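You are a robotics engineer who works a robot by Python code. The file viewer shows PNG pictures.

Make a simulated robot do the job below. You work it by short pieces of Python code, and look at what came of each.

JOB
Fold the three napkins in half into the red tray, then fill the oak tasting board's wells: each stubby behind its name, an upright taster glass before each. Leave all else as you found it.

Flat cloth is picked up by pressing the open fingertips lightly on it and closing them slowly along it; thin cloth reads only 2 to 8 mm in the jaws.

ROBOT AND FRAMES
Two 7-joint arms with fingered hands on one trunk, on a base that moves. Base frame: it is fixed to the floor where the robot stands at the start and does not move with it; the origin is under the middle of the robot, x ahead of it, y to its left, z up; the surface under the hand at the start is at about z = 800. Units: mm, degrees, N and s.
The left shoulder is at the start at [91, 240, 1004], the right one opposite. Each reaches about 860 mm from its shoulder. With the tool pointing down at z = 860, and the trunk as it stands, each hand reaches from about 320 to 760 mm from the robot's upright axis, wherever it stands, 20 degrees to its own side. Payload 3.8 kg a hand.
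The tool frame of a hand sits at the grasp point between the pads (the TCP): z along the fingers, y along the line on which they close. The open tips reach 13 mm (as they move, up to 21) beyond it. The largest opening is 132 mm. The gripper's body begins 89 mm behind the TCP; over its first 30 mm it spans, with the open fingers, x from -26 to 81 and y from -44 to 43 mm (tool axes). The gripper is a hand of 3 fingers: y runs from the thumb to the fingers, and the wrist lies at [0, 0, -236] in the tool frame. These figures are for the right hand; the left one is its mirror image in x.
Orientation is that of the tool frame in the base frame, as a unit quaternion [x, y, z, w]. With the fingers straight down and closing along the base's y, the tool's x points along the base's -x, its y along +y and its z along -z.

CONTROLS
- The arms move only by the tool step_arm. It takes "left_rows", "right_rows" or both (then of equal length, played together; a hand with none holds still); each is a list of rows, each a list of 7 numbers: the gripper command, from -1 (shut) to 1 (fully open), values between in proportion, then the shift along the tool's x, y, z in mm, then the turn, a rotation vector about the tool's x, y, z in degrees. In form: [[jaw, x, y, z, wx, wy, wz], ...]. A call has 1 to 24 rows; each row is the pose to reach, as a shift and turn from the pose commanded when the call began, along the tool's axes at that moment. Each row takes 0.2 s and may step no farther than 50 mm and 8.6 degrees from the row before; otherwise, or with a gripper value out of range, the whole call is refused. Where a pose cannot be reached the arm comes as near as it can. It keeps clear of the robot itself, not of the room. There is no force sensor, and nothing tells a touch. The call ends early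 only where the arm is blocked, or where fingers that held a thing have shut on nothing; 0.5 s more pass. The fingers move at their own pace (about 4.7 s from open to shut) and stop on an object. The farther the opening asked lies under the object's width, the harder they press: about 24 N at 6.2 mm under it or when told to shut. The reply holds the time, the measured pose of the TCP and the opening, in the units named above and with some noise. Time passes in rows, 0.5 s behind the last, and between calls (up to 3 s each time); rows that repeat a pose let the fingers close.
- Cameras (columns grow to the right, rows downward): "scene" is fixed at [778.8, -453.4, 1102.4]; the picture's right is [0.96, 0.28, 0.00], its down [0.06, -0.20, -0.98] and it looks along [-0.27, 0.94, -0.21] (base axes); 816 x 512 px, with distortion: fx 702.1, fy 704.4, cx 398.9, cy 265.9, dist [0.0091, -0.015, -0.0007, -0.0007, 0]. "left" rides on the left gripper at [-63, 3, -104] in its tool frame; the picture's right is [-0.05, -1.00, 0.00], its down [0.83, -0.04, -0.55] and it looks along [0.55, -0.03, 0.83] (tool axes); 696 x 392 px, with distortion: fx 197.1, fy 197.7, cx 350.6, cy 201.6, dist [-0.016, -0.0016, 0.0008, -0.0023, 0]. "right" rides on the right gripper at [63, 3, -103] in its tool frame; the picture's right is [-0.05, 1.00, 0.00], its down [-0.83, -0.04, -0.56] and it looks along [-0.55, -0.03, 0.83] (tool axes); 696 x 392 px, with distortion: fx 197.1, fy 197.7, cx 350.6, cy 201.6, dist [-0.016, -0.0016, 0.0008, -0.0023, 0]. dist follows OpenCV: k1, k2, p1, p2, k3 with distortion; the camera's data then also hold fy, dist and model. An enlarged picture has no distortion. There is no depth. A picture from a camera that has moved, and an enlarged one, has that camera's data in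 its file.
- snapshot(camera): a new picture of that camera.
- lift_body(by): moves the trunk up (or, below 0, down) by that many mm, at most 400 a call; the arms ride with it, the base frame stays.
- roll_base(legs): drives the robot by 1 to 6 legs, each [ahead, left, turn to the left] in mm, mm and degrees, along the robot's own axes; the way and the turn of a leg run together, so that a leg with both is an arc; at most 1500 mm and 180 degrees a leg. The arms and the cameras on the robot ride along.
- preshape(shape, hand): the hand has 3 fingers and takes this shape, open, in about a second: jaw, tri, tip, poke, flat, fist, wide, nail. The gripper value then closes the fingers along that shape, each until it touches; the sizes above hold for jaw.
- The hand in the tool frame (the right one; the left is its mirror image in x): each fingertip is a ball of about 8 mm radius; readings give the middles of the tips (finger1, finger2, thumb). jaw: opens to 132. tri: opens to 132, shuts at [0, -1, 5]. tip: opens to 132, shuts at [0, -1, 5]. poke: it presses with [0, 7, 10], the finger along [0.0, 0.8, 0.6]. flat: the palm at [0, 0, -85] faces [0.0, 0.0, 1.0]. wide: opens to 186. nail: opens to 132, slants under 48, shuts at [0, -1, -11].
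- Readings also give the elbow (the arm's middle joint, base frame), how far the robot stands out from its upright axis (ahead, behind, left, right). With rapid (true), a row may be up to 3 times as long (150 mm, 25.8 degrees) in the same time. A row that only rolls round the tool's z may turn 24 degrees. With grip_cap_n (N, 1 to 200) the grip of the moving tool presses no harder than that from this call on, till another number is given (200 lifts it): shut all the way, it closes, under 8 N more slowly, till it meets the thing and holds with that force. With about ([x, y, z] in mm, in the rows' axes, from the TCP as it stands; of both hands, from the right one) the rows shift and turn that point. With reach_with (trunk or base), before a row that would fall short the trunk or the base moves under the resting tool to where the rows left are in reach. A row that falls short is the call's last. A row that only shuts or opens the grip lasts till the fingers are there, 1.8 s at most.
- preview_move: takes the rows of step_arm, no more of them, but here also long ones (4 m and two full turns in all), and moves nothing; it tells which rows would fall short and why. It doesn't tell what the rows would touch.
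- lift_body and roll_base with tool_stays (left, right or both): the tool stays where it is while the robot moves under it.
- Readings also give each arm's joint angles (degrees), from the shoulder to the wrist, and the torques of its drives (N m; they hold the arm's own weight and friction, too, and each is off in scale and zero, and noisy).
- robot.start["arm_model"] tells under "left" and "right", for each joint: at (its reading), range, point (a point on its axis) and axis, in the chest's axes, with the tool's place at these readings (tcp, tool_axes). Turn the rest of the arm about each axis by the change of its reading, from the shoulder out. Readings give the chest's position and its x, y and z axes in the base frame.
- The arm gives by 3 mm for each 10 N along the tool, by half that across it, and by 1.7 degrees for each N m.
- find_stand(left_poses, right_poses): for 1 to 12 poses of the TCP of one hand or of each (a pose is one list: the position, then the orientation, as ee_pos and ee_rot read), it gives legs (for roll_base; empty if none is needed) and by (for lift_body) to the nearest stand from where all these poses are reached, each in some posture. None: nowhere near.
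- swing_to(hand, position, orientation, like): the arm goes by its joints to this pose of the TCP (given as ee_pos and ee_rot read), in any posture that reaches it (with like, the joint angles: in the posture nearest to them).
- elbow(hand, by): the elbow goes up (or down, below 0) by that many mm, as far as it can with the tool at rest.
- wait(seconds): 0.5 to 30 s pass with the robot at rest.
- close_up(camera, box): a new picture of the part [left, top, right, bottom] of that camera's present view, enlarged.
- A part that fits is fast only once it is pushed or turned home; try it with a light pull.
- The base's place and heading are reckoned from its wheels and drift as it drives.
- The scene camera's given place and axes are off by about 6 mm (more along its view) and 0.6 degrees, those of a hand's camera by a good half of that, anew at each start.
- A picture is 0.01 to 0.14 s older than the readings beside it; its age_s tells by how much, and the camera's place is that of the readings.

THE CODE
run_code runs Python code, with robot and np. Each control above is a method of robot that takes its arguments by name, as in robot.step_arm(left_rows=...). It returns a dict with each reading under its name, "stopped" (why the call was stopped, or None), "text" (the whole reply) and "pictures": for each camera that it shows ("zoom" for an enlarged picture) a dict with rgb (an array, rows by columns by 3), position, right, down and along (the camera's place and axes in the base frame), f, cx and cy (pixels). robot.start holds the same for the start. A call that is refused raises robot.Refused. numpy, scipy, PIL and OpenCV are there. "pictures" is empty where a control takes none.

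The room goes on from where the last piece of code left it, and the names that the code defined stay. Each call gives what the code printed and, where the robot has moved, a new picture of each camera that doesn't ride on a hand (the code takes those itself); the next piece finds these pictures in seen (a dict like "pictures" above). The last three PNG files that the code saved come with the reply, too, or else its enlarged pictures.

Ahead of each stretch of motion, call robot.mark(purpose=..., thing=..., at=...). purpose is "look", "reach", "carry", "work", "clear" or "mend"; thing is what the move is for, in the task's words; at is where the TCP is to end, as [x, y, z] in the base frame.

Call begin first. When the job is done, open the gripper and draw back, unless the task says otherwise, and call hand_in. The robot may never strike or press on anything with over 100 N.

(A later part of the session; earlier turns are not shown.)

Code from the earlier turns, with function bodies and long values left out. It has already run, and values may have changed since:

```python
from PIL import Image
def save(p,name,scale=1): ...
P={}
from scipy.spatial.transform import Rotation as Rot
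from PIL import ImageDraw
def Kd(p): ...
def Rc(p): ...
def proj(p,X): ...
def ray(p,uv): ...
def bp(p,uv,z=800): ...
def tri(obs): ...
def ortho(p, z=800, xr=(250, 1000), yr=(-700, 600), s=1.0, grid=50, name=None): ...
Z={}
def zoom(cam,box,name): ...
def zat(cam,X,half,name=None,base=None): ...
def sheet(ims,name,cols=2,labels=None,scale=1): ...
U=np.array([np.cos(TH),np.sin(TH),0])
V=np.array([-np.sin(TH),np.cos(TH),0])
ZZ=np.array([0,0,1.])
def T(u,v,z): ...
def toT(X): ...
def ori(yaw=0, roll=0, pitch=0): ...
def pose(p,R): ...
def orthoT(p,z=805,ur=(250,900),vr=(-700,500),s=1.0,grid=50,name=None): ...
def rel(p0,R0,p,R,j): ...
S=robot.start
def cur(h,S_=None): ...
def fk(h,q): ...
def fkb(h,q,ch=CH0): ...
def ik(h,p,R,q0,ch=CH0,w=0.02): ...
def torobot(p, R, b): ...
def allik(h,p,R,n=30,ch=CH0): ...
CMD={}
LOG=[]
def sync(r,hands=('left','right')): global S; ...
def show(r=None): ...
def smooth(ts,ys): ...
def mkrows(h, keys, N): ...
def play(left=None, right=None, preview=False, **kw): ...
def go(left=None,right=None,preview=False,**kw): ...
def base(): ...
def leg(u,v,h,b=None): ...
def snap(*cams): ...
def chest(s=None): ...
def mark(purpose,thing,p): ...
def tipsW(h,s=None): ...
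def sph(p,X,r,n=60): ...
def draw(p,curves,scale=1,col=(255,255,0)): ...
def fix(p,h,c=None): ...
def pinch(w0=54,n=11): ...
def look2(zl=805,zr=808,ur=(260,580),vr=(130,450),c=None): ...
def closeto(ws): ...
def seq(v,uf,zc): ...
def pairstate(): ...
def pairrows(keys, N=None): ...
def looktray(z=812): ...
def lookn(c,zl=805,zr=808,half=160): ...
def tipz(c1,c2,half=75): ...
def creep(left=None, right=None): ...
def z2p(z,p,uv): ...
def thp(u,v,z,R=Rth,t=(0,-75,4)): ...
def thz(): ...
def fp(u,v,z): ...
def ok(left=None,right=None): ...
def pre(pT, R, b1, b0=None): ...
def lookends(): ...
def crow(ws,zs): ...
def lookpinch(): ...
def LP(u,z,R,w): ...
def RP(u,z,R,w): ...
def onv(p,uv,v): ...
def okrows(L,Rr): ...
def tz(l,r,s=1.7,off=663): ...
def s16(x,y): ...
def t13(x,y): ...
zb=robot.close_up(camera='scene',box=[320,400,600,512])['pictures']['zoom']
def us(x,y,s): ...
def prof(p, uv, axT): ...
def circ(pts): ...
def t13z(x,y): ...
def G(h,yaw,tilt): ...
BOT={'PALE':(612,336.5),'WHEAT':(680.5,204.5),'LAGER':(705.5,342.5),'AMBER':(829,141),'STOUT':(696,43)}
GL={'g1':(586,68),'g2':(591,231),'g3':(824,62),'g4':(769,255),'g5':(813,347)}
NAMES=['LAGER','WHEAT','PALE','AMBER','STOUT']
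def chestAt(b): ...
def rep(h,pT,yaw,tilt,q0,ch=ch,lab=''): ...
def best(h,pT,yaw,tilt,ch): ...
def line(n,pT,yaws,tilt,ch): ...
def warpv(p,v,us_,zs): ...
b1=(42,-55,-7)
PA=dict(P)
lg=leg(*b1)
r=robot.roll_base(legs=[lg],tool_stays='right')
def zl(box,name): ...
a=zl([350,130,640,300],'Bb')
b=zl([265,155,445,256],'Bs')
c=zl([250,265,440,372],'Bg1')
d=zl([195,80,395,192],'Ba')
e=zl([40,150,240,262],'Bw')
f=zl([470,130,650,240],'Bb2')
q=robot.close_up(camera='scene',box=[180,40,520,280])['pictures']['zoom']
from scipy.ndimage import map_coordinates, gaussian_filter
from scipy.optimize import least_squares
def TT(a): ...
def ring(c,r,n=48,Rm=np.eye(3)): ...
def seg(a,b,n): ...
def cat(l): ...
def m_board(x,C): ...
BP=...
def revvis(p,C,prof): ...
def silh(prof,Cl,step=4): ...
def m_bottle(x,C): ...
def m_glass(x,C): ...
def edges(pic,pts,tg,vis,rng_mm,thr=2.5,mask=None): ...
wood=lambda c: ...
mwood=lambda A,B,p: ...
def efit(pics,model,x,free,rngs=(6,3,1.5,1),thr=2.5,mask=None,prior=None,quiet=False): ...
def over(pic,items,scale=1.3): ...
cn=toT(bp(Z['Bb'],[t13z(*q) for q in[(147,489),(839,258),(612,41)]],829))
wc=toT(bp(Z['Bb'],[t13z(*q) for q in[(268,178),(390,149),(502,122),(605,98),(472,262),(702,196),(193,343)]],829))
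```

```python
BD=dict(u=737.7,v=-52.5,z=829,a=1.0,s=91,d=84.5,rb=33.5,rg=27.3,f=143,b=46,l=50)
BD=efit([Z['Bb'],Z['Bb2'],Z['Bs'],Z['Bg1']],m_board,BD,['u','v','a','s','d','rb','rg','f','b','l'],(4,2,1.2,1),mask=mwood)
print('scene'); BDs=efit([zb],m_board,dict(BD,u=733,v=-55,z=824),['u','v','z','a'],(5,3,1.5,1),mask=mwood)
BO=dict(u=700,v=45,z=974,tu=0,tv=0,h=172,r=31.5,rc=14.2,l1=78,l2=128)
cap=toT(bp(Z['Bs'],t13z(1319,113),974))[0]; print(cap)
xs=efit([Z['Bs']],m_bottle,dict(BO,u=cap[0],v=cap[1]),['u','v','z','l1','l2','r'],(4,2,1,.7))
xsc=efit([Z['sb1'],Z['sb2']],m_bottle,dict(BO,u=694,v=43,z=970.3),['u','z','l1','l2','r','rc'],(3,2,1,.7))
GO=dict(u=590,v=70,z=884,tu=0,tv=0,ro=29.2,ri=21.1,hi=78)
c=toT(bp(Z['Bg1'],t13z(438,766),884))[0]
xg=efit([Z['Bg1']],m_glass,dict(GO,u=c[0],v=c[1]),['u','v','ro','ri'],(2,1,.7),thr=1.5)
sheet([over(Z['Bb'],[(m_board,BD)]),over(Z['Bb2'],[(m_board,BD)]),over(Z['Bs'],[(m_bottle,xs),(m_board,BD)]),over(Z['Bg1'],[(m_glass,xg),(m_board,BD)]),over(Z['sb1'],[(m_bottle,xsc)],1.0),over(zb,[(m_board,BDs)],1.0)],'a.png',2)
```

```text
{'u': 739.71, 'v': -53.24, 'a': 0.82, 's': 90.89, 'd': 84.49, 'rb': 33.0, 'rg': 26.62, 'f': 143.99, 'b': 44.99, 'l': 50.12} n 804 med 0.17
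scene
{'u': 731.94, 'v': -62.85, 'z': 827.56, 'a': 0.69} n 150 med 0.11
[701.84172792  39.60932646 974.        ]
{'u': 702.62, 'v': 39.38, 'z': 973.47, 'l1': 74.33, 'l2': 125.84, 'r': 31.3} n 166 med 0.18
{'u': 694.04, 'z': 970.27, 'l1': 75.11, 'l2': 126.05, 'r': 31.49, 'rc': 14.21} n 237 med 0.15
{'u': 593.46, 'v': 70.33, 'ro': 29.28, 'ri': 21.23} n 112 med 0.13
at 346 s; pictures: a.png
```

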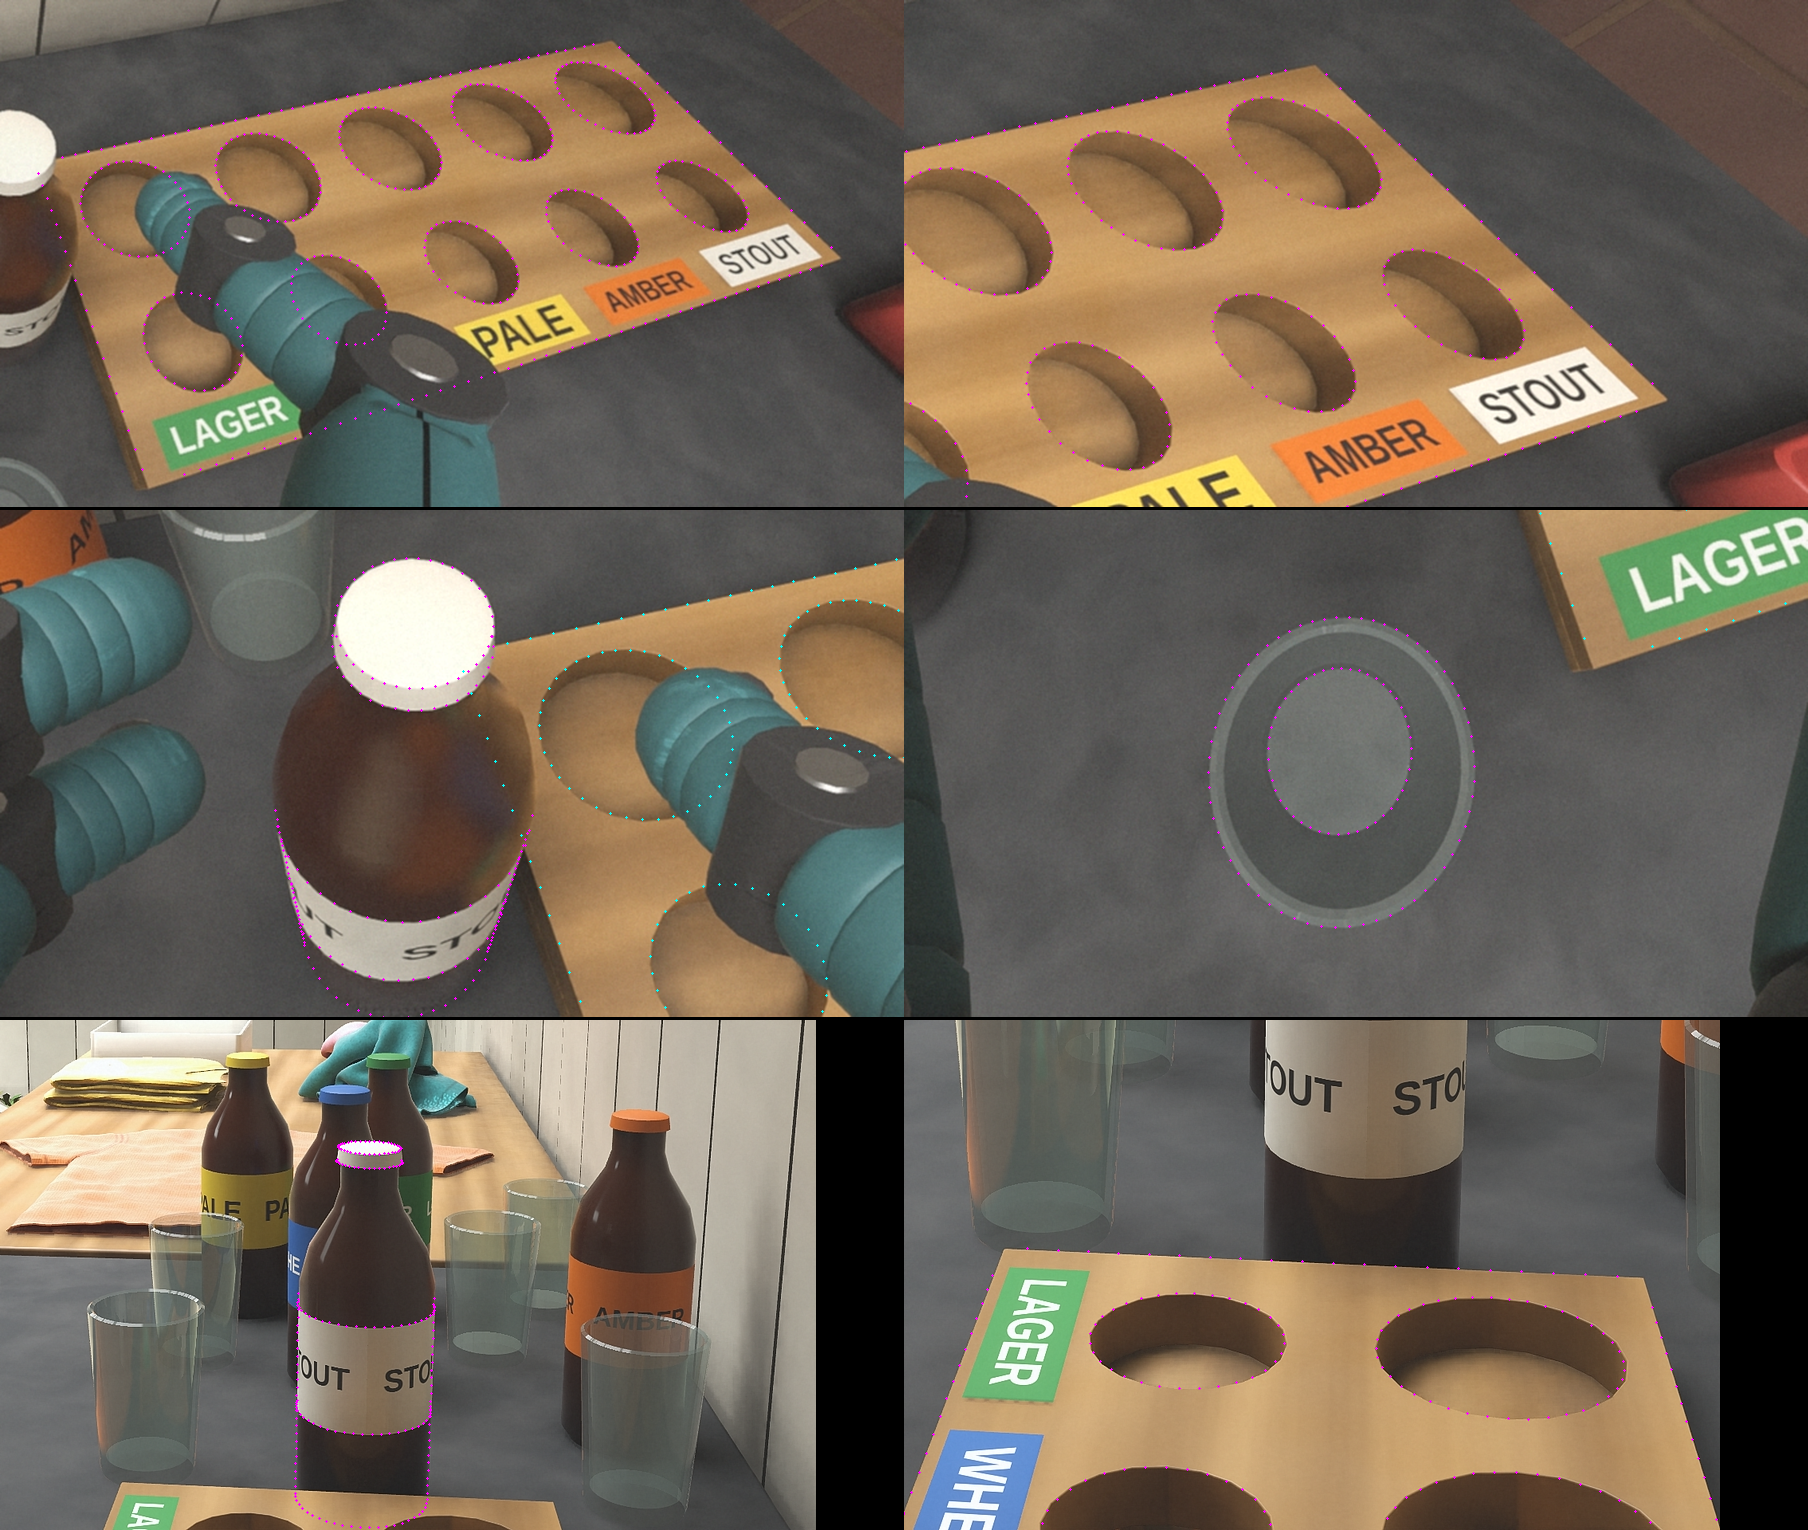

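```python
def scfix(p,x):
    q=dict(p); q['position']=p['position']+TT(np.array([x['cu'],x['cv'],x['cz']]))[0]
    Rm=Rot.from_rotvec(np.radians([x['r1'],x['r2'],x['r3']]))
    for k in('right','down','along'): q[k]=Rm.apply(p[k])
    return q
def sub(kind,n):
    if kind=='b': return lambda x,C:m_bottle(dict(u=x[n+'u'],v=x[n+'v'],z=x['bz'],tu=0,tv=0,h=300,r=x['r'],rc=x['rc'],l1=x['l1'],l2=x['l2']),C)
    if kind=='g': return lambda x,C:m_glass(dict(u=x[n+'u'],v=x[n+'v'],z=x['gz'],tu=0,tv=0,ro=x['ro'],ri=x['ri'],hi=x['hi']),C)
def jfit(obs,x,free,rngs,prior):
    x=dict(x); x0=dict(x)
    for rg in rngs:
        cam=lambda p,s,y: scfix(p,y) if s else p
        E=[edges(cam(p,s,x),*m(x,toT(cam(p,s,x)['position'])),rg,2.0,mk) for p,s,m,mk in obs]
        def f(v):
            y=dict(x); y.update(zip(free,v)); out=[]
            for (p,s,m,mk),(e,n,k,pm) in zip(obs,E):
                p=cam(p,s,y); uv=proj(p,TT(m(y,toT(p['position']))[0])); out.append((((uv-e)*n).sum(1)/pm)[k])
            return np.r_[np.concatenate(out),[(y[k]-x0[k])/sg*.3 for k,sg in prior.items()]]
        r_=least_squares(f,[x[k] for k in free],loss='cauchy',f_scale=max(.2,rg/5),max_nfev=12)
        x.update(zip(free,r_.x)); print(rg,len(r_.fun),np.median(np.abs(r_.fun)).round(2))
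    return x
# start values from point matches
hp={'STOUT':toT(bp(Z['Bs'],t13z(1319,113),973.5))[0],'AMBER':toT(bp(Z['Ba'],t13z(1078,584),973.5))[0],'WHEAT':toT(bp(Z['Bw'],t13z(457,1399),973.5))[0],
 'g1':np.array([593.5,70.3,884]),'g3':toT(bp(Z['Ba'],t13z(1442,814),884))[0],'g4':toT(bp(Z['Bw'],t13z(587,1256),884))[0],'g5':toT(bp(Z['Bw'],t13z(266,1201),884))[0]}
print({k:np.round(v,1).tolist() for k,v in hp.items()})
sp={'STOUT':(666,231),'AMBER':(1152,171),'WHEAT':(621,126),'g1':(263,518),'g3':(1162,569),'g4':(886,364),'g5':(983,303)}
ck=['cu','cv','cz','r1','r2','r3']
def f(v):
    y=dict(zip(ck,v)); p=scfix(Z['sb1'],y); pb=scfix(zb,y)
    return np.r_[np.concatenate([proj(p,TT(hp[k]))[0]-us(*sp[k],1.8) for k in sp]),v[:3]/8,v[3:]/.6]
r_=least_squares(f,np.zeros(6)); print(np.round(r_.x,2),np.round(r_.fun,1))
X=dict(BD); X.update(zip(ck,r_.x)); X.update(bz=973.5,r=31.4,rc=14.2,l1=75,l2=126,gz=884,ro=29.25,ri=21.2,hi=78)
for k,v in hp.items(): X[k+'u'],X[k+'v']=v[:2]
sheet([over(scfix(Z['sb1'],X),[(sub('b',n),X) for n in('STOUT','AMBER','WHEAT')]+[(sub('g',n),X) for n in('g1','g3','g4','g5')],1.1),over(scfix(zb,X),[(m_board,X)],1.1)],'a.png',2)
```

```text
{'STOUT': [702.2, 39.5, 973.5], 'AMBER': [840.6, 138.8, 973.5], 'WHEAT': [686.7, 204.0, 973.5], 'g1': [593.5, 70.3, 884.0], 'g3': [830.8, 58.8, 884.0], 'g4': [777.8, 260.3, 884.0], 'g5': [820.8, 355.7, 884.0]}
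[ 9.32  0.71 -2.51  0.44  0.25  0.09] [ 0.3  0.6  4.   0.7 -1.   0.3 -0.2  0.8 -2.5 -2.1  0.1 -0.1 -0.8 -0.
  1.2  0.1 -0.3  0.7  0.4  0.1]
at 346 s; pictures: a.png
```

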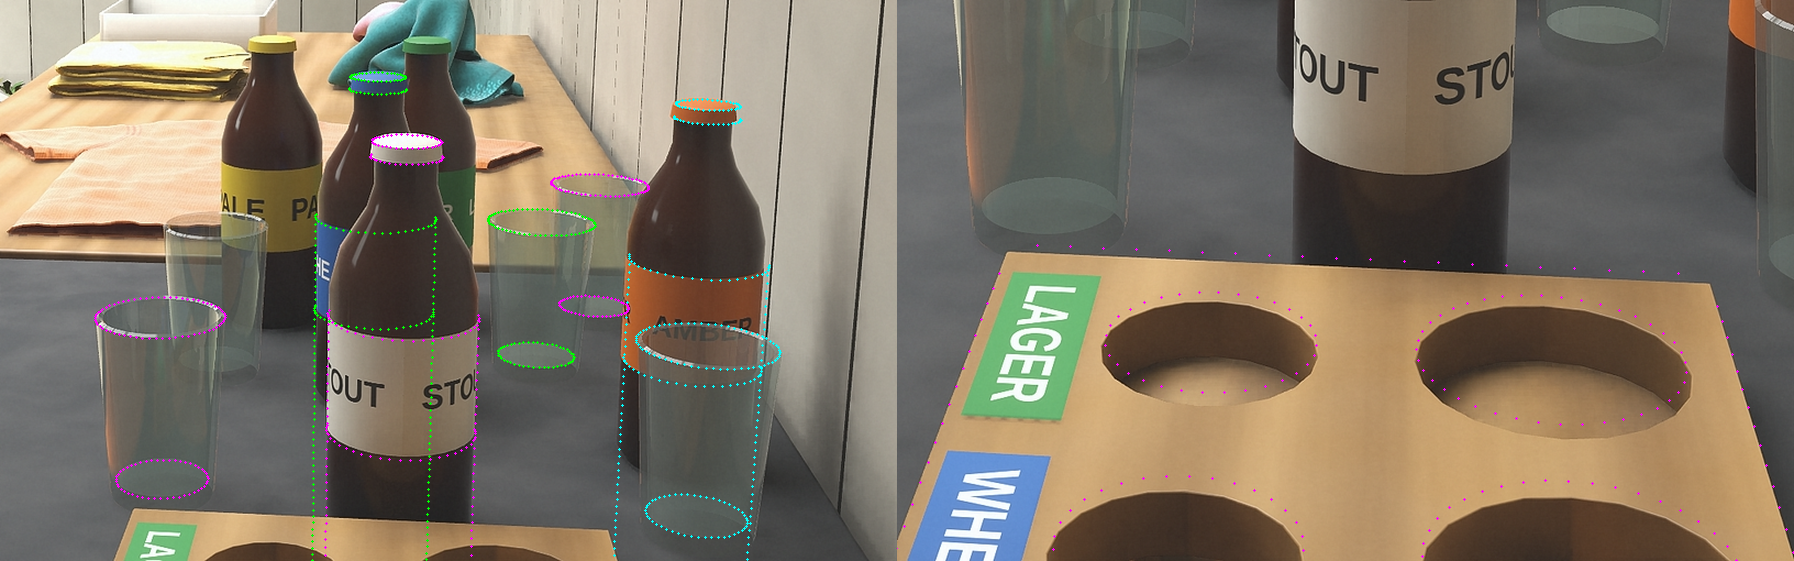

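```python
def scl(x,z):
    C=toT(Z['Bb']['position']); k=(C[2]-z)/(C[2]-x['z']); y=dict(x)
    for n in('s','d','rb','rg','f','b','l'): y[n]=x[n]*k
    y['u']=C[0]+(x['u']-C[0])*k; y['v']=C[1]+(x['v']-C[1])*k; y['z']=z; return y
X=scl(X,826)
capmask=lambda A,B,p:p[:,2]>960
nolow=lambda A,B,p:p[:,2]>835
obs=[(Z[k],0,m_board,mwood) for k in('Bb','Bb2','Bs','Bg1')]+[(zb,1,m_board,mwood),
 (Z['Bs'],0,sub('b','STOUT'),nolow),(Z['sb1'],1,sub('b','STOUT'),nolow),(Z['Ba'],0,sub('b','AMBER'),lambda A,B,p:p[:,2]>890),(Z['sb1'],1,sub('b','AMBER'),lambda A,B,p:p[:,2]>890),
 (Z['Bw'],0,sub('b','WHEAT'),capmask),(Z['sb1'],1,sub('b','WHEAT'),capmask),
 (Z['Bg1'],0,sub('g','g1'),None),(Z['sb1'],1,sub('g','g1'),None),(Z['Ba'],0,sub('g','g3'),None),(Z['sb1'],1,sub('g','g3'),None)]
free=['u','v','z','a','s','d','rb','rg','f','b','l']+ck+['bz','r','rc','l1','l2','gz','ro','ri','hi']+[n+k for n in('STOUT','AMBER','WHEAT','g1','g3') for k in'uv']
X=jfit(obs,X,free,(3,1.5,.9,.7),dict(cu=8,cv=8,cz=6,r1=.7,r2=.7,r3=.7,bz=.5))
print({k:round(float(X[k]),2) for k in free})
sheet([over(scfix(Z['sb1'],X),[(sub('b',n),X) for n in('STOUT','AMBER')]+[(sub('g',n),X) for n in('g1','g3')],1.1),over(scfix(zb,X),[(m_board,X),(sub('g','g1'),X)],1.1),over(Z['Ba'],[(sub('b','AMBER'),X),(sub('g','g3'),X),(sub('b','STOUT'),X)]),over(Z['Bs'],[(sub('b','STOUT'),X),(m_board,X)])],'a.png',2)
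sf=scfix(zb,X)
for z in(806,808,810,812): print(z,np.round(toT(bp(sf,us(1045,591,1.8),z))[0],1),X['v']+X['rb'])
s1=scfix(Z['sb1'],X)
print('g1 bottom',prof(sf,us(123,372,1.8),(X['g1u'],X['g1v'])),prof(sf,us(376,365,1.8),(X['g1u'],X['g1v'])))
print('g3 bottom',prof(s1,us(1048,868,1.8),(X['g3u'],X['g3v'])),prof(s1,us(1236,872,1.8),(X['g3u'],X['g3v'])))
print('amber bottom',prof(sf,us(1353,250,1.8),(X['AMBERu'],X['AMBERv'])))
```

```text
3 2003 0.18
1.5 1997 0.17
0.9 1988 0.16
0.7 1988 0.16
{'u': 745.22, 'v': -58.24, 'z': 817.16, 'a': 0.83, 's': 94.62, 'd': 87.98, 'rb': 34.37, 'rg': 27.75, 'f': 149.96, 'b': 46.89, 'l': 52.68, 'cu': 14.39, 'cv': -20.13, 'cz': -2.5, 'r1': 0.42, 'r2': 0.16, 'r3': 0.25, 'bz': 969.53, 'r': 32.18, 'rc': 14.61, 'l1': 76.83, 'l2': 128.72, 'gz': 876.88, 'ro': 30.15, 'ri': 21.76, 'hi': 80.0, 'STOUTu': 705.35, 'STOUTv': 38.45, 'AMBERu': 846.81, 'AMBERv': 141.21, 'WHEATu': 689.78, 'WHEATv': 207.43, 'g1u': 593.18, 'g1v': 70.39, 'g3u': 839.32, 'g3v': 58.34}
806 [742.7 -33.4 806. ] -23.87072071552938
808 [742.4 -37.2 808. ] -23.87072071552938
810 [742.2 -41.1 810. ] -23.87072071552938
812 [741.9 -44.9 812. ] -23.87072071552938
g1 bottom (24.6, 789.9) (-25.1, 790.3)
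g3 bottom (24.4, 786.1) (-24.7, 792.4)
amber bottom (32.1, 794.0)
at 346 s; pictures: a.png
```

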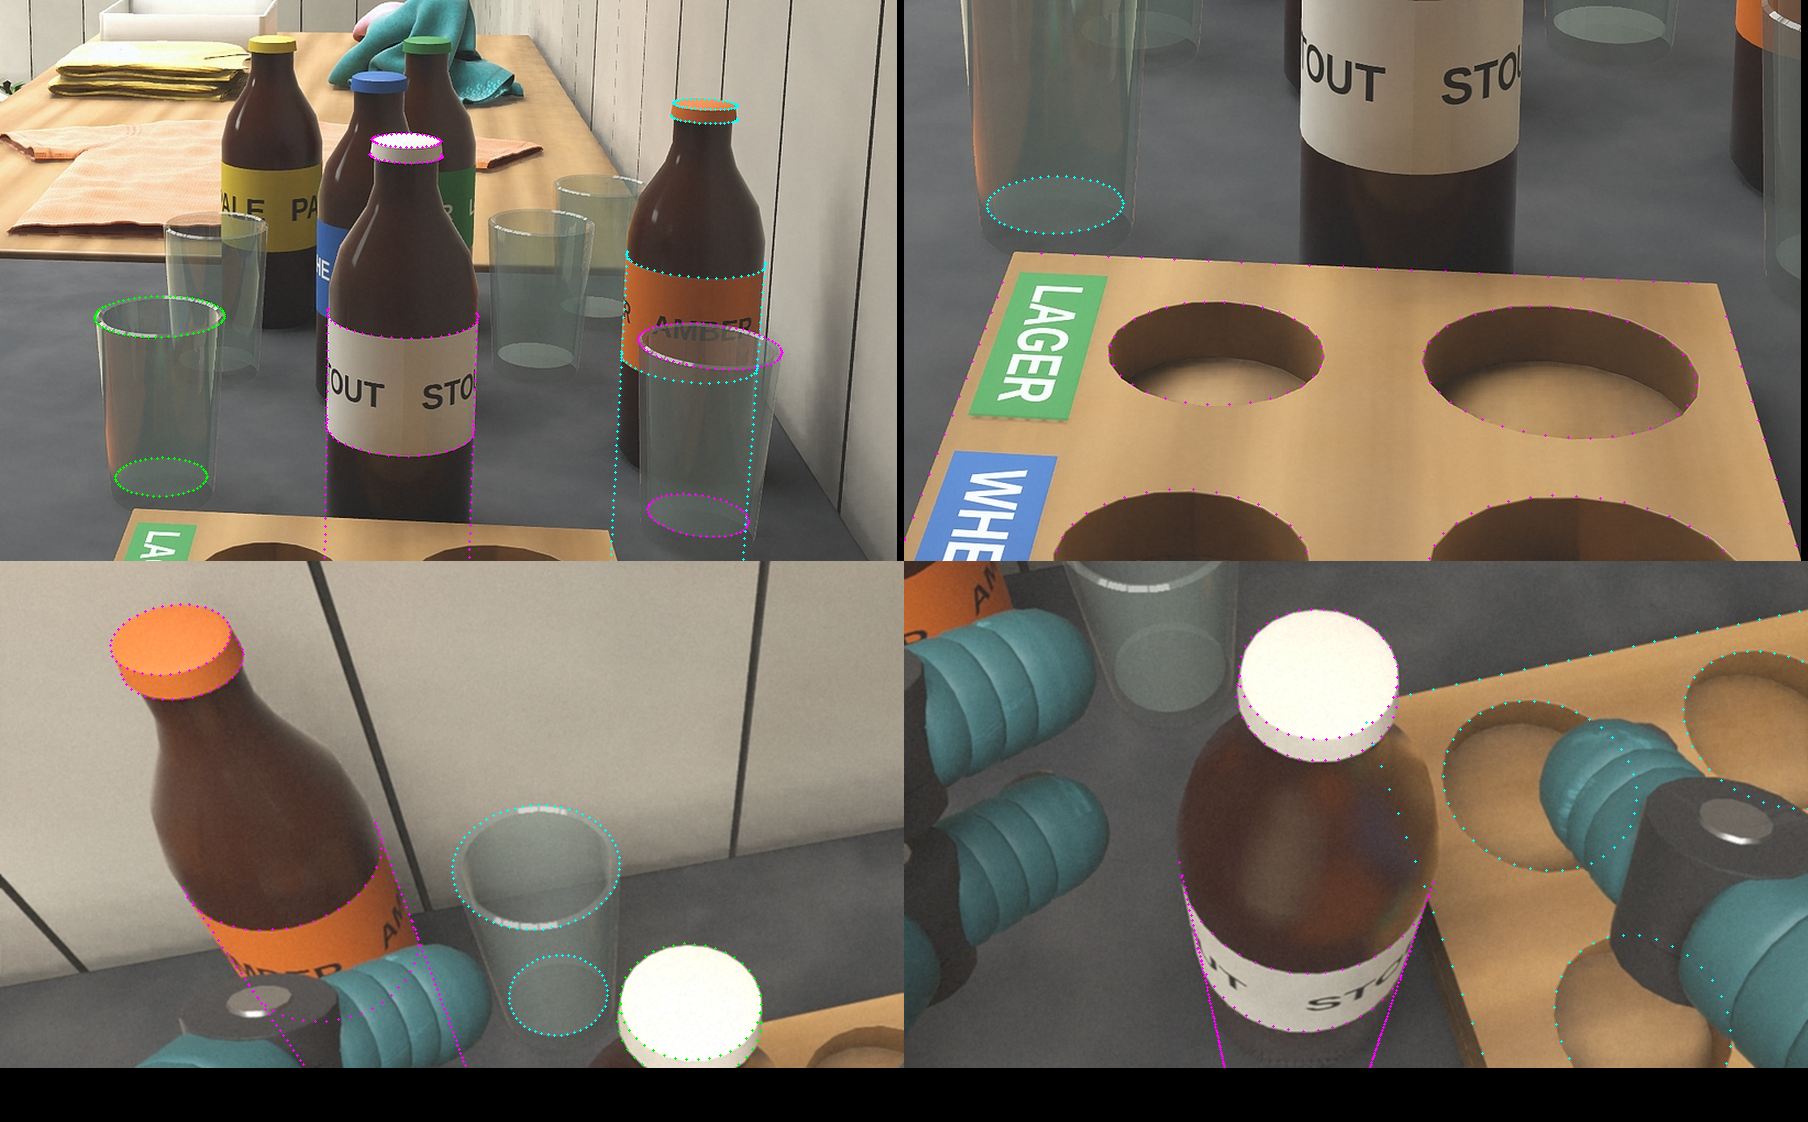

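```python
C0=toT(Z['Bb']['position']); k=.97
sc_=lambda u,v:(C0[0]+(u-C0[0])*k,C0[1]+(v-C0[1])*k)
BD=dict(a=X['a'],z=C0[2]+(X['z']-C0[2])*k,**{n:X[n]*k for n in('s','d','rb','rg','f','b','l')}); BD['u'],BD['v']=sc_(X['u'],X['v'])
ZB=C0[2]+(X['bz']-C0[2])*k; ZG=C0[2]+(X['gz']-C0[2])*k
BO=dict(u=0,v=0,z=ZB,tu=0,tv=0,h=174,r=X['r']*k,rc=X['rc']*k,l1=X['l1']*k,l2=X['l2']*k)
GO=dict(u=0,v=0,z=ZG,tu=0,tv=0,ro=X['ro']*k,ri=X['ri']*k,hi=X['hi']*k)
for n in('STOUT','AMBER','WHEAT'): BOT[n]=sc_(X[n+'u'],X[n+'v'])
for n in('g1','g3'): GL[n]=sc_(X[n+'u'],X[n+'v'])
GL['g4']=(777.8,260.3); GL['g5']=(820.8,355.7); GL['g2']=(597,231); BOT['PALE']=(618,338); BOT['LAGER']=(712,344)
print(np.round(C0,1),{n:round(v,1) for n,v in BD.items()},{n:round(v,1) for n,v in BO.items()},GO,np.round(list(BOT.values()),1))
def well(n,kind='b',B=None):
    B=B or BD; i=NAMES.index(n); a=np.radians(B['a']); x=0 if kind=='b' else -B['d']; y=-B['s']*i
    return np.array([B['u']+x*np.cos(a)-y*np.sin(a),B['v']+x*np.sin(a)+y*np.cos(a),B['z']])
def tcpfor(pT,R): return T(*pT)-R.apply([0,-.4,5])
Rg=G('left',-16,62); pg=tcpfor((*BOT['STOUT'],ZB-16.5),Rg)
K=[(5,pg,Rg,52)]
if ok(left=K):
    mark('reach','STOUT stubby',pg); go(left=K); show()
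snap('left'); PC=dict(P)
a=zl([230,140,470,275],'Cs'); b=zl([380,130,696,308],'Cb'); c=zl([270,215,430,305],'Cs2'); d=zl([200,30,440,165],'Ca')
xs=dict(BO,u=BOT['STOUT'][0],v=BOT['STOUT'][1])
xs2=efit([a,c],m_bottle,xs,['u','v','z'],(3,1.5,.8),mask=nolow)
B2=efit([b,a],m_board,BD,['u','v','z','a'],(4,2,1),mask=mwood)
sheet([over(a,[(m_bottle,xs2)]),over(b,[(m_board,B2)]),over(c,[(m_bottle,xs2)]),over(d,[(m_bottle,dict(BO,u=BOT['AMBER'][0],v=BOT['AMBER'][1])),(m_glass,dict(GO,u=GL['g3'][0],v=GL['g3'][1]))])],'a.png',2)
q=robot.close_up(camera='scene',box=[400,230,560,340])['pictures']['zoom']; save(q,'b.png',1.2)
```

```text
[ 604.    70.  1118.3] {'a': np.float64(0.8), 'z': np.float64(826.2), 's': np.float64(91.8), 'd': np.float64(85.3), 'rb': np.float64(33.3), 'rg': np.float64(26.9), 'f': np.float64(145.5), 'b': np.float64(45.5), 'l': np.float64(51.1), 'u': np.float64(741.0), 'v': np.float64(-54.4)} {'u': 0, 'v': 0, 'z': np.float64(974.0), 'tu': 0, 'tv': 0, 'h': 174, 'r': np.float64(31.2), 'rc': np.float64(14.2), 'l1': np.float64(74.5), 'l2': np.float64(124.9)} {'u': 0, 'v': 0, 'z': np.float64(884.1213196307813), 'tu': 0, 'tv': 0, 'ro': np.float64(29.24081260285541), 'ri': np.float64(21.10706545454575), 'hi': np.float64(77.59546174259702)} [[618.  338. ]
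 [687.2 203.3]
 [712.  344. ]
 [839.5 139.1]
 [702.3  39.4]]
t 347.5 stopped None base [46.5, -43.4, 2.5] chest [102.1, -42.3, 1015.9]
  left T [697.9  41.2 959.7] dcmd [-0.2  0.2 -0.1] drot [-0.2  0.  -0.3] w 52.2 q [122, 82, -80, 125, -139, 61, -9]
     tips [[-12.0, 34.4, 5.2], [11.1, 34.3, 4.8], [-0.6, -35.0, 4.4]] tq [11.62, 4.66, 4.88, -1.58, -0.88, -0.02, 0.0]
  right T [ 316.1 -538.7  937. ] dcmd [ 0.1 -0.   0. ] drot [0. 0. 0.] w 48.5 q [131, 128, -80, 123, 112, -103, -76]
     tips [[12.6, 31.5, 5.8], [-11.9, 33.1, 5.1], [-0.4, -34.0, 3.9]] tq [2.3, -0.84, 4.81, -1.03, 0.02, -0.03, 0.02]
{'u': 702.11, 'v': 39.46, 'z': 974.06} n 210 med 0.17
{'u': 741.21, 'v': -54.61, 'z': 825.52, 'a': 0.8} n 494 med 0.24
at 347 s; pictures: scene, a.png, b.png
```

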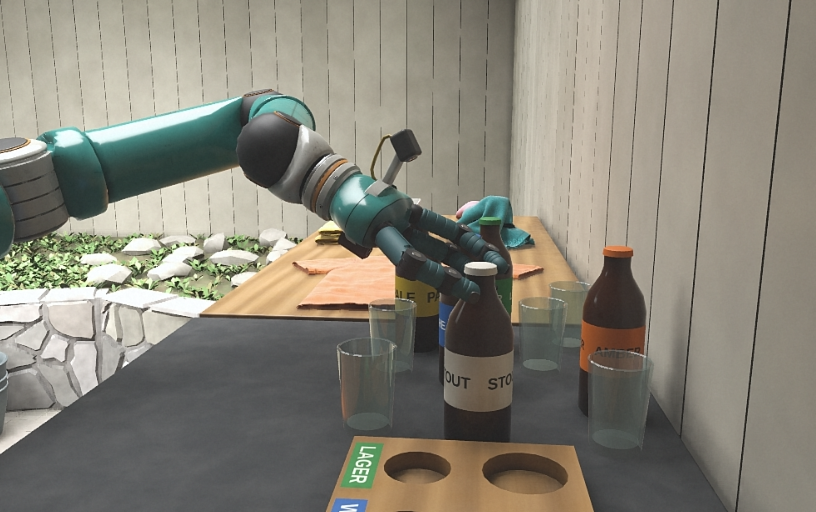

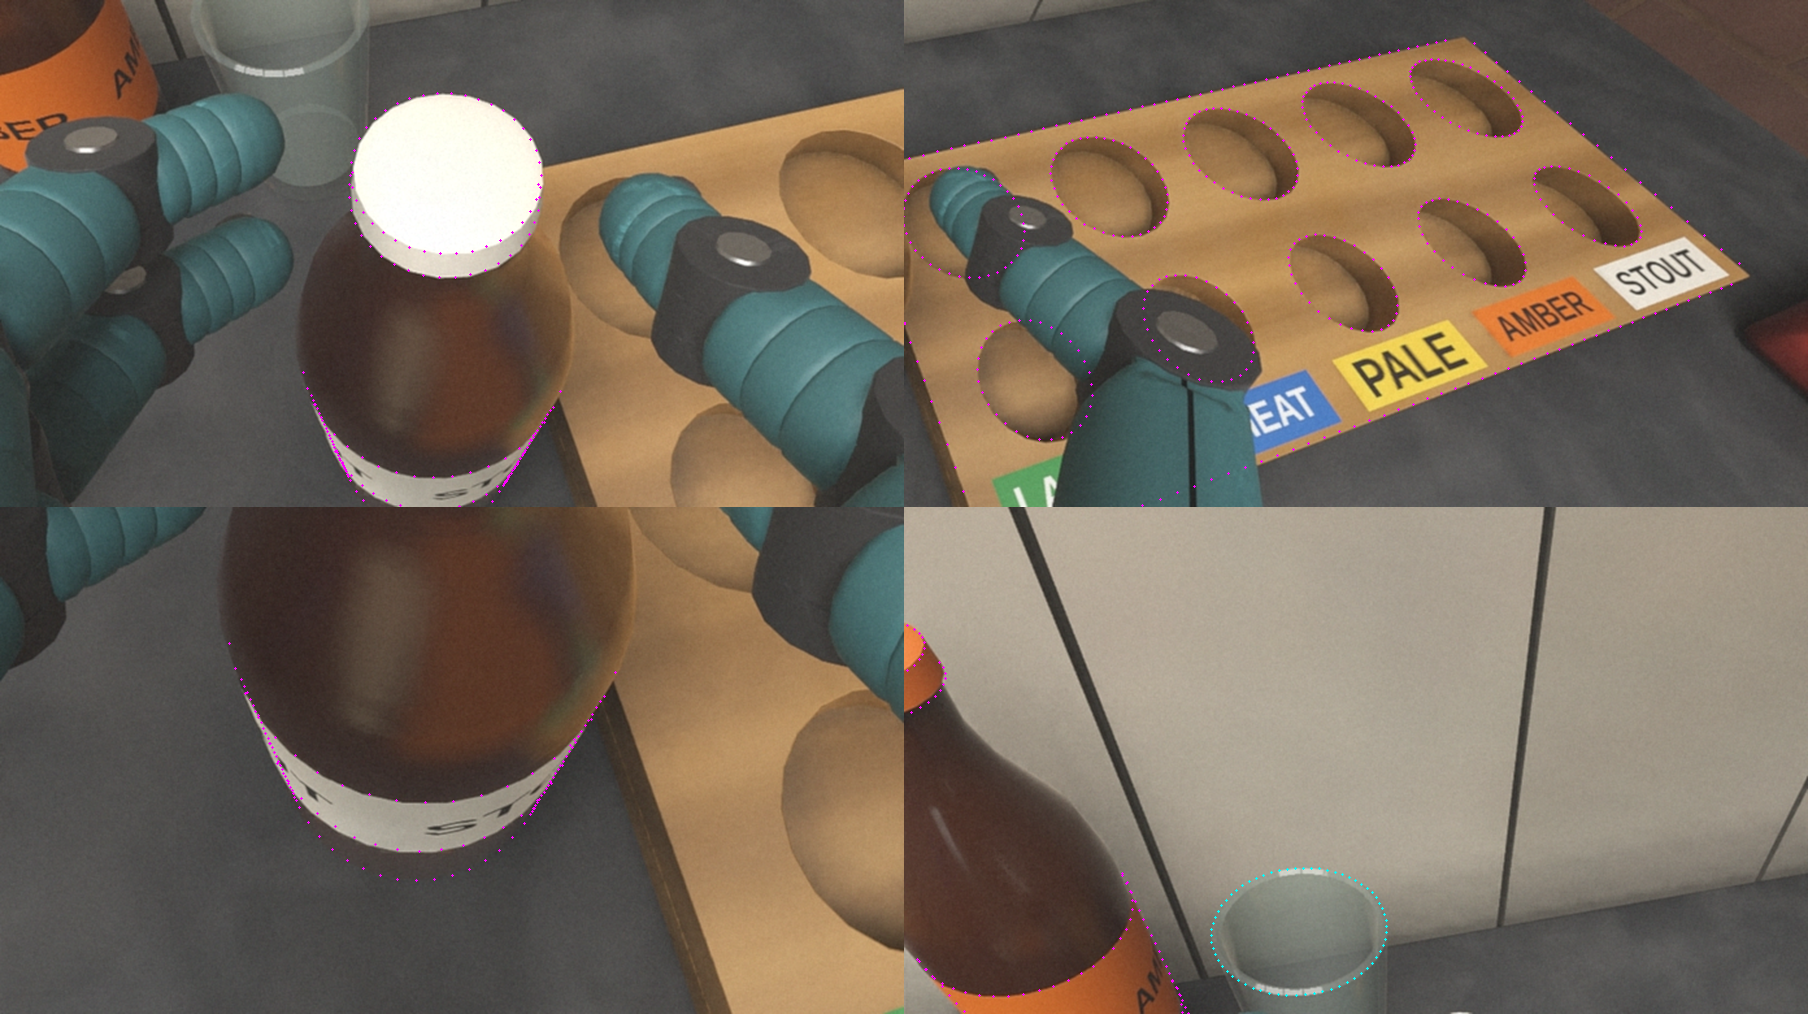

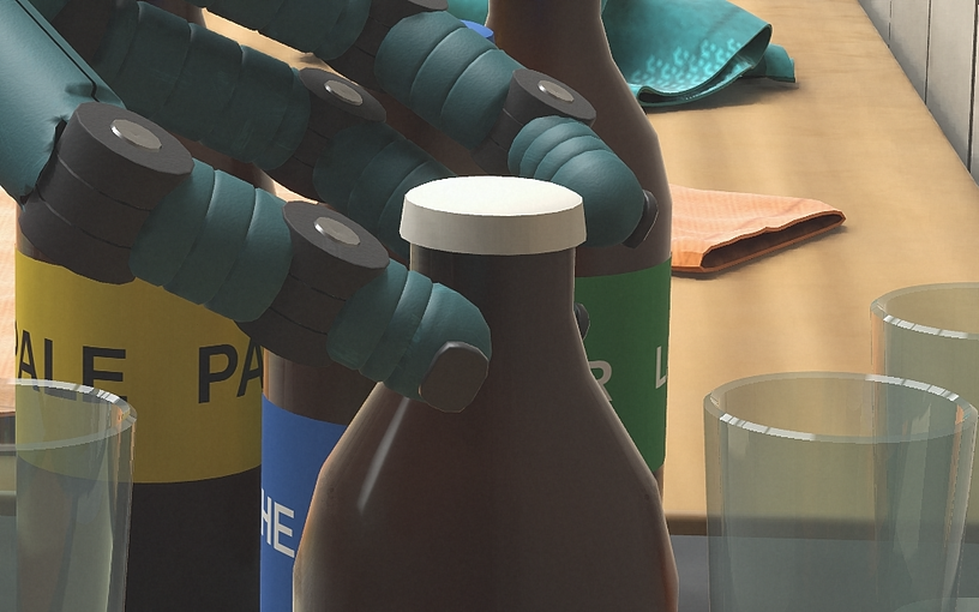

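```python
def grip(w,n=1,**kw):
    return play([(CMD['left'][0],CMD['left'][1],w)]*n,None,**kw)
def shl():
    p,R=cur('left')
    print('t',S['t'],S['stopped'],'T',np.round(toT(p),1),'dcmd',np.round(toT(p-CMD['left'][0]),1),'drot',np.round((R*CMD['left'][1].inv()).as_rotvec(degrees=True),1),'w',S['left_width'],'q',np.round(S['left_joint angles']).astype(int).tolist(),'elbow',np.round(toT(S['left_elbow'])),'\n   tips',np.array(S['left_fingertips']).tolist(),'tq',np.array(S['left_joint torques']).tolist())
def lookbot(x,free=('u','v','z','tu','tv'),rngs=(3,1.5,.8),low=True):
    a=zl([230,140,470,275],'ba'); c=zl([270,215,430,305],'bc')
    y=efit([a,c],m_bottle,x,list(free),rngs,mask=None if low else (lambda A,B,p:p[:,2]>x['z']-140))
    return y,a,c
mark('reach','STOUT stubby',CMD['left'][0])
grip(18,2,grip_cap_n=200); shl()
y,a,c=lookbot(xs2,low=False)
sheet([over(a,[(m_bottle,y)]),over(c,[(m_bottle,y)])],'a.png',2)
q=robot.close_up(camera='scene',box=[400,230,560,340])['pictures']['zoom']; save(q,'b.png',1.2)
```

```text
t 348.6 None T [698.   41.2 960.7] dcmd [-0.1  0.2  0.9] drot [-0.2  0.  -0.2] w 26.8 q [122, 82, -80, 125, -139, 61, -10] elbow [ 401.  381. 1094.] 
   tips [[-12.3, 18.7, 3.7], [13.2, 22.3, 5.1], [0.1, -19.1, 2.7]] tq [10.96, 3.5, 4.39, -2.4, -0.59, 0.03, 0.05]
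{'u': 701.07, 'v': 40.27, 'z': 974.69, 'tu': 0.44, 'tv': -1.37} n 203 med 0.11
at 349 s; pictures: scene, a.png, b.png
```

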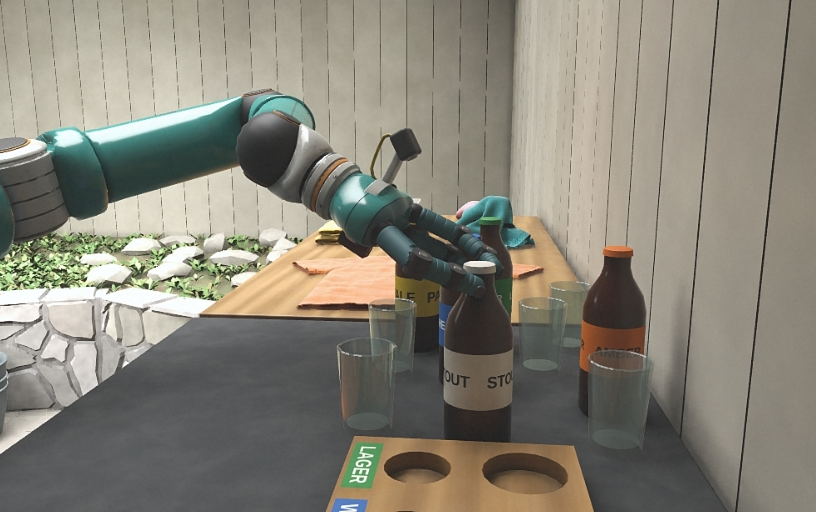

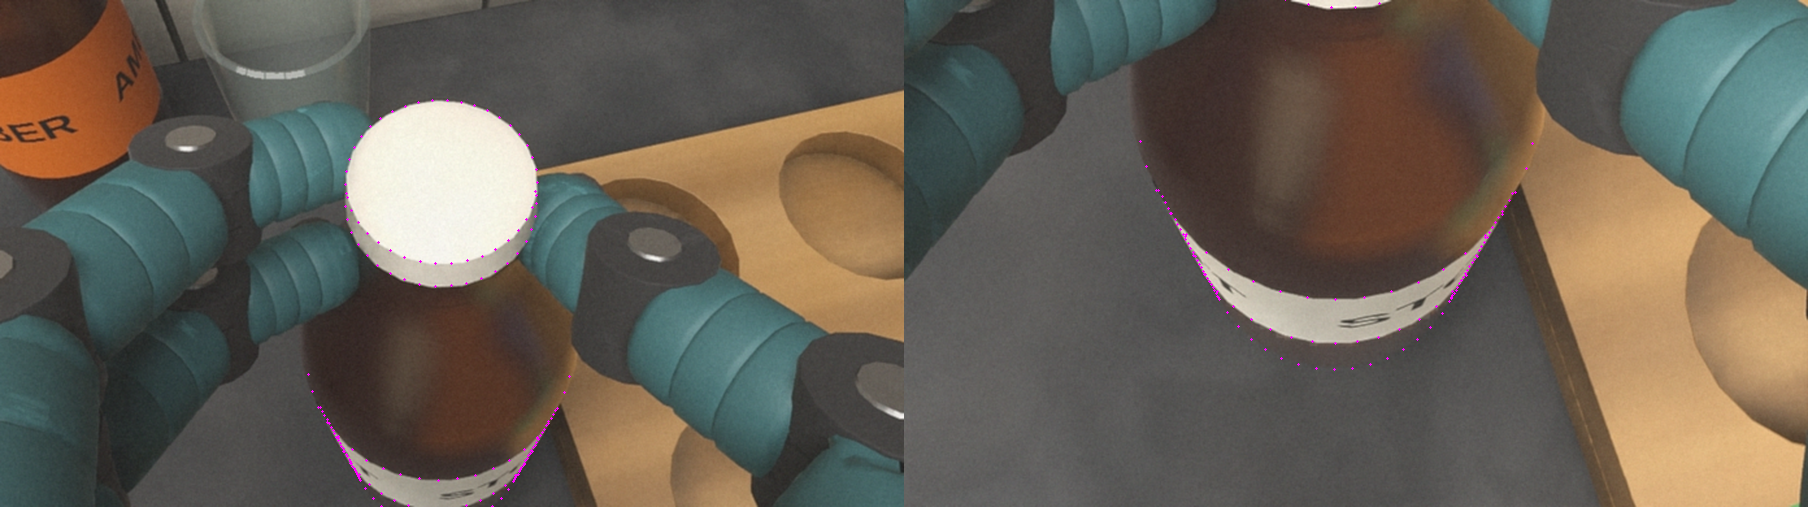

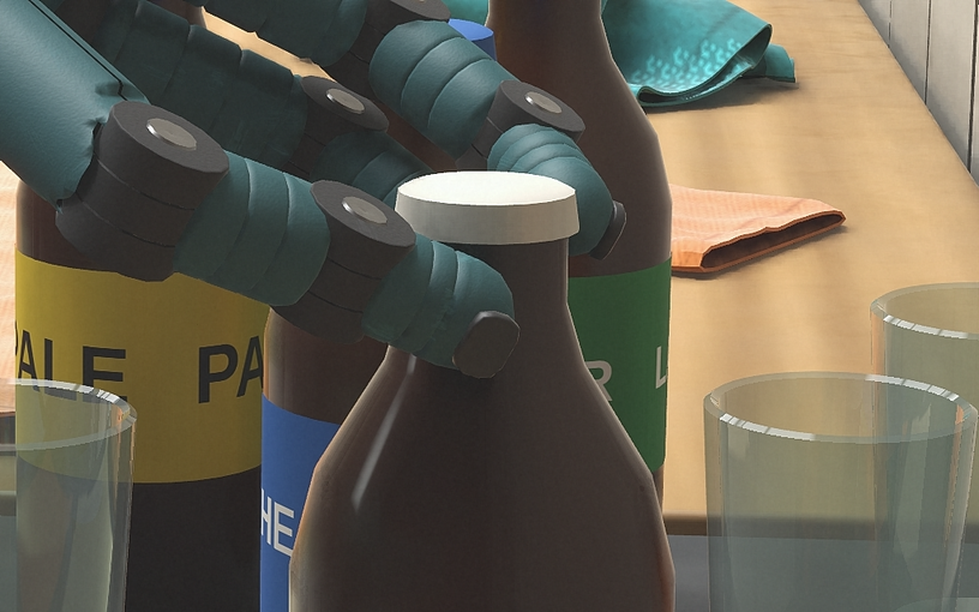

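```python
def inhand(y):
    p,R=cur('left'); ax=TT(np.array([np.tan(np.radians(y['tu'])),np.tan(np.radians(y['tv'])),-1]))[0]; ax/=np.linalg.norm(ax)
    return R.inv().apply(T(y['u'],y['v'],y['z'])-p),R.inv().apply(ax)
def held(H,x=None,pose=None):
    p,R=pose or cur('left'); c=toT(p+R.apply(H[0])); ax=toT(R.apply(H[1]))
    return dict(x or BO,u=c[0],v=c[1],z=c[2],tu=np.degrees(np.arctan(ax[0]/-ax[2])),tv=np.degrees(np.arctan(ax[1]/-ax[2])))
H0=inhand(y); print(np.round(H0[0],1),np.round(H0[1],3))
p0,R0=CMD['left']
mark('carry','STOUT stubby',T(*well('STOUT')[:2],970))
go(left=[(3,p0+[0,0,16],None,None)]); shl()
y,a,c=lookbot(held(H0),low=False); H1=inhand(y); print(np.round(H1[0],1),np.round(H1[1],3))
sheet([over(a,[(m_bottle,y)]),over(c,[(m_bottle,y)])],'a.png',2)
q=robot.close_up(camera='scene',box=[400,215,560,325])['pictures']['zoom']; save(q,'b.png',1.2)
```

```text
[-13.8  -0.   -3.8] [ 0.876 -0.018  0.482]
t 349.6 None T [698.3  41.6 976.1] dcmd [0.1 0.6 0.3] drot [-0.  0. -0.] w 25.2 q [123, 83, -79, 125, -136, 62, -12] elbow [ 399.  382. 1100.] 
   tips [[-11.4, 18.9, 5.8], [11.4, 21.2, 4.9], [0.1, -19.1, 2.7]] tq [14.37, 4.57, 7.13, -2.87, -1.93, -0.29, 0.0]
{'u': 701.09, 'v': 41.94, 'z': 988.45, 'tu': 1.53, 'tv': -3.93} n 208 med 0.12
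[-12.1   1.1  -3.5] [ 0.859 -0.058  0.508]
at 350 s; pictures: scene, a.png, b.png
```

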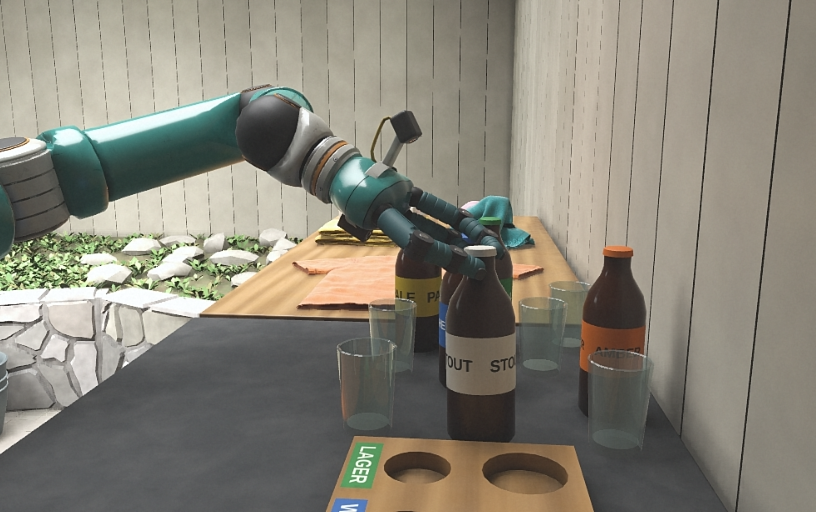

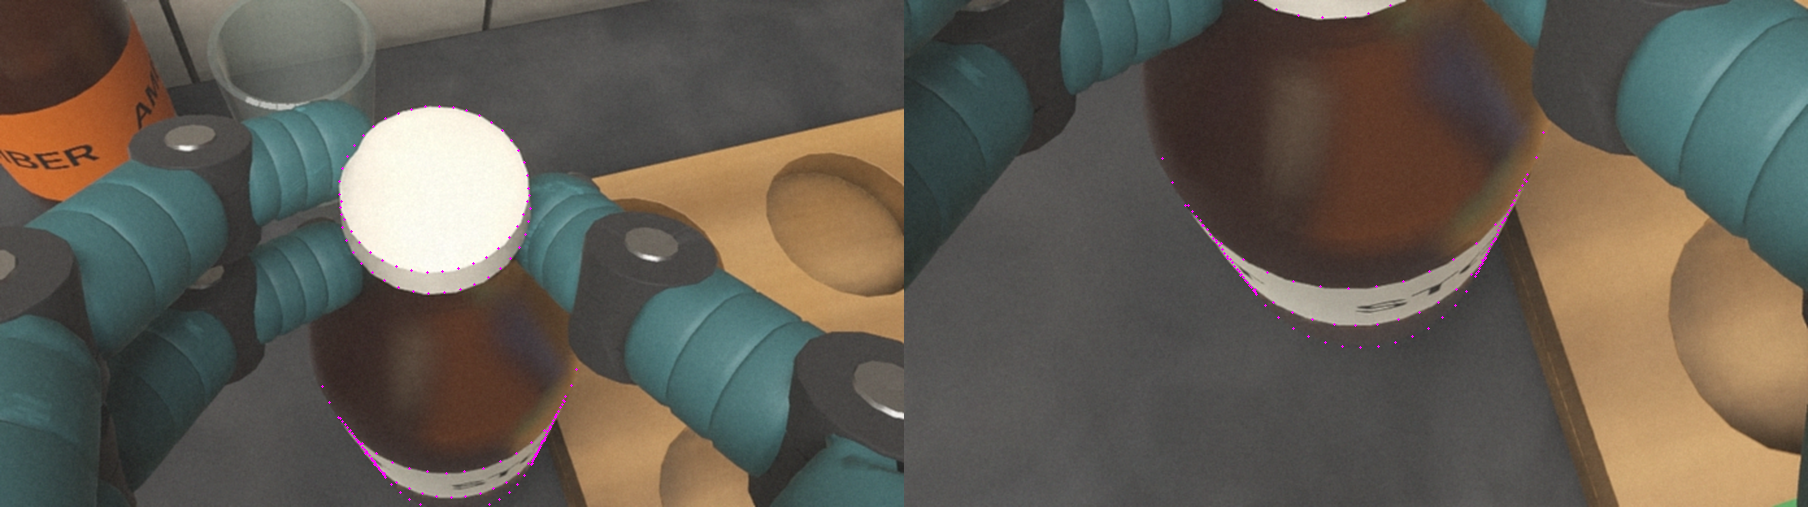

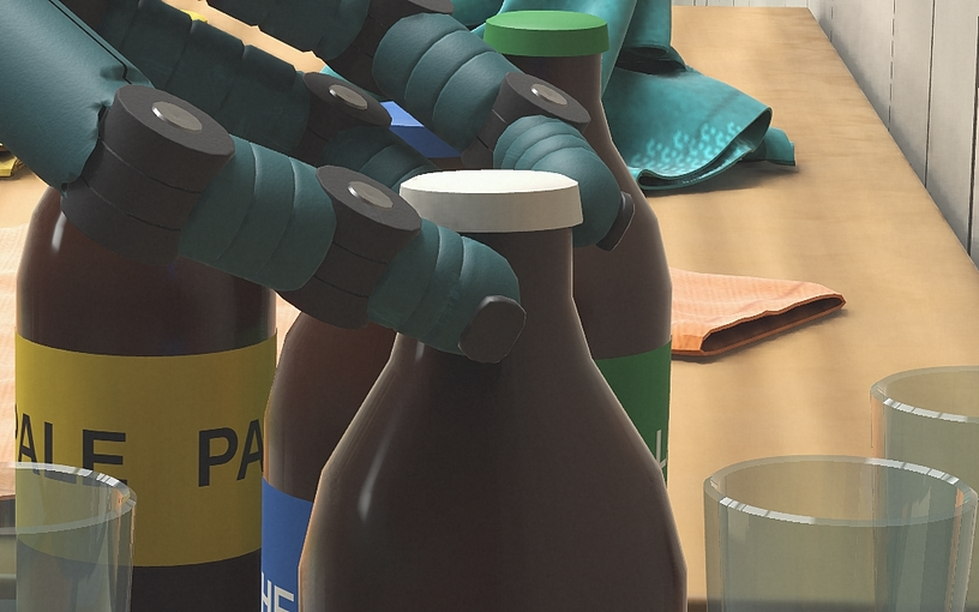

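```python
for i in range(2):
    r=robot.snapshot(camera='left'); print(r.get('t'),r['text'][:200])
    y,a,c=lookbot(held(H1),low=False); H=inhand(y); print(np.round(H[0],2),np.round(H[1],3))
```

```text
None taken
{'u': 701.0, 'v': 41.94, 'z': 988.6, 'tu': 1.57, 'tv': -3.95} n 206 med 0.12
[-12.2    1.04  -3.68] [ 0.859 -0.058  0.509]
None taken
{'u': 701.07, 'v': 41.94, 'z': 988.48, 'tu': 1.54, 'tv': -3.94} n 206 med 0.11
[-12.13   1.06  -3.56] [ 0.859 -0.058  0.508]
at 350 s; pictures: 712_zoom.png, 714_zoom.png, 715_zoom.png
```

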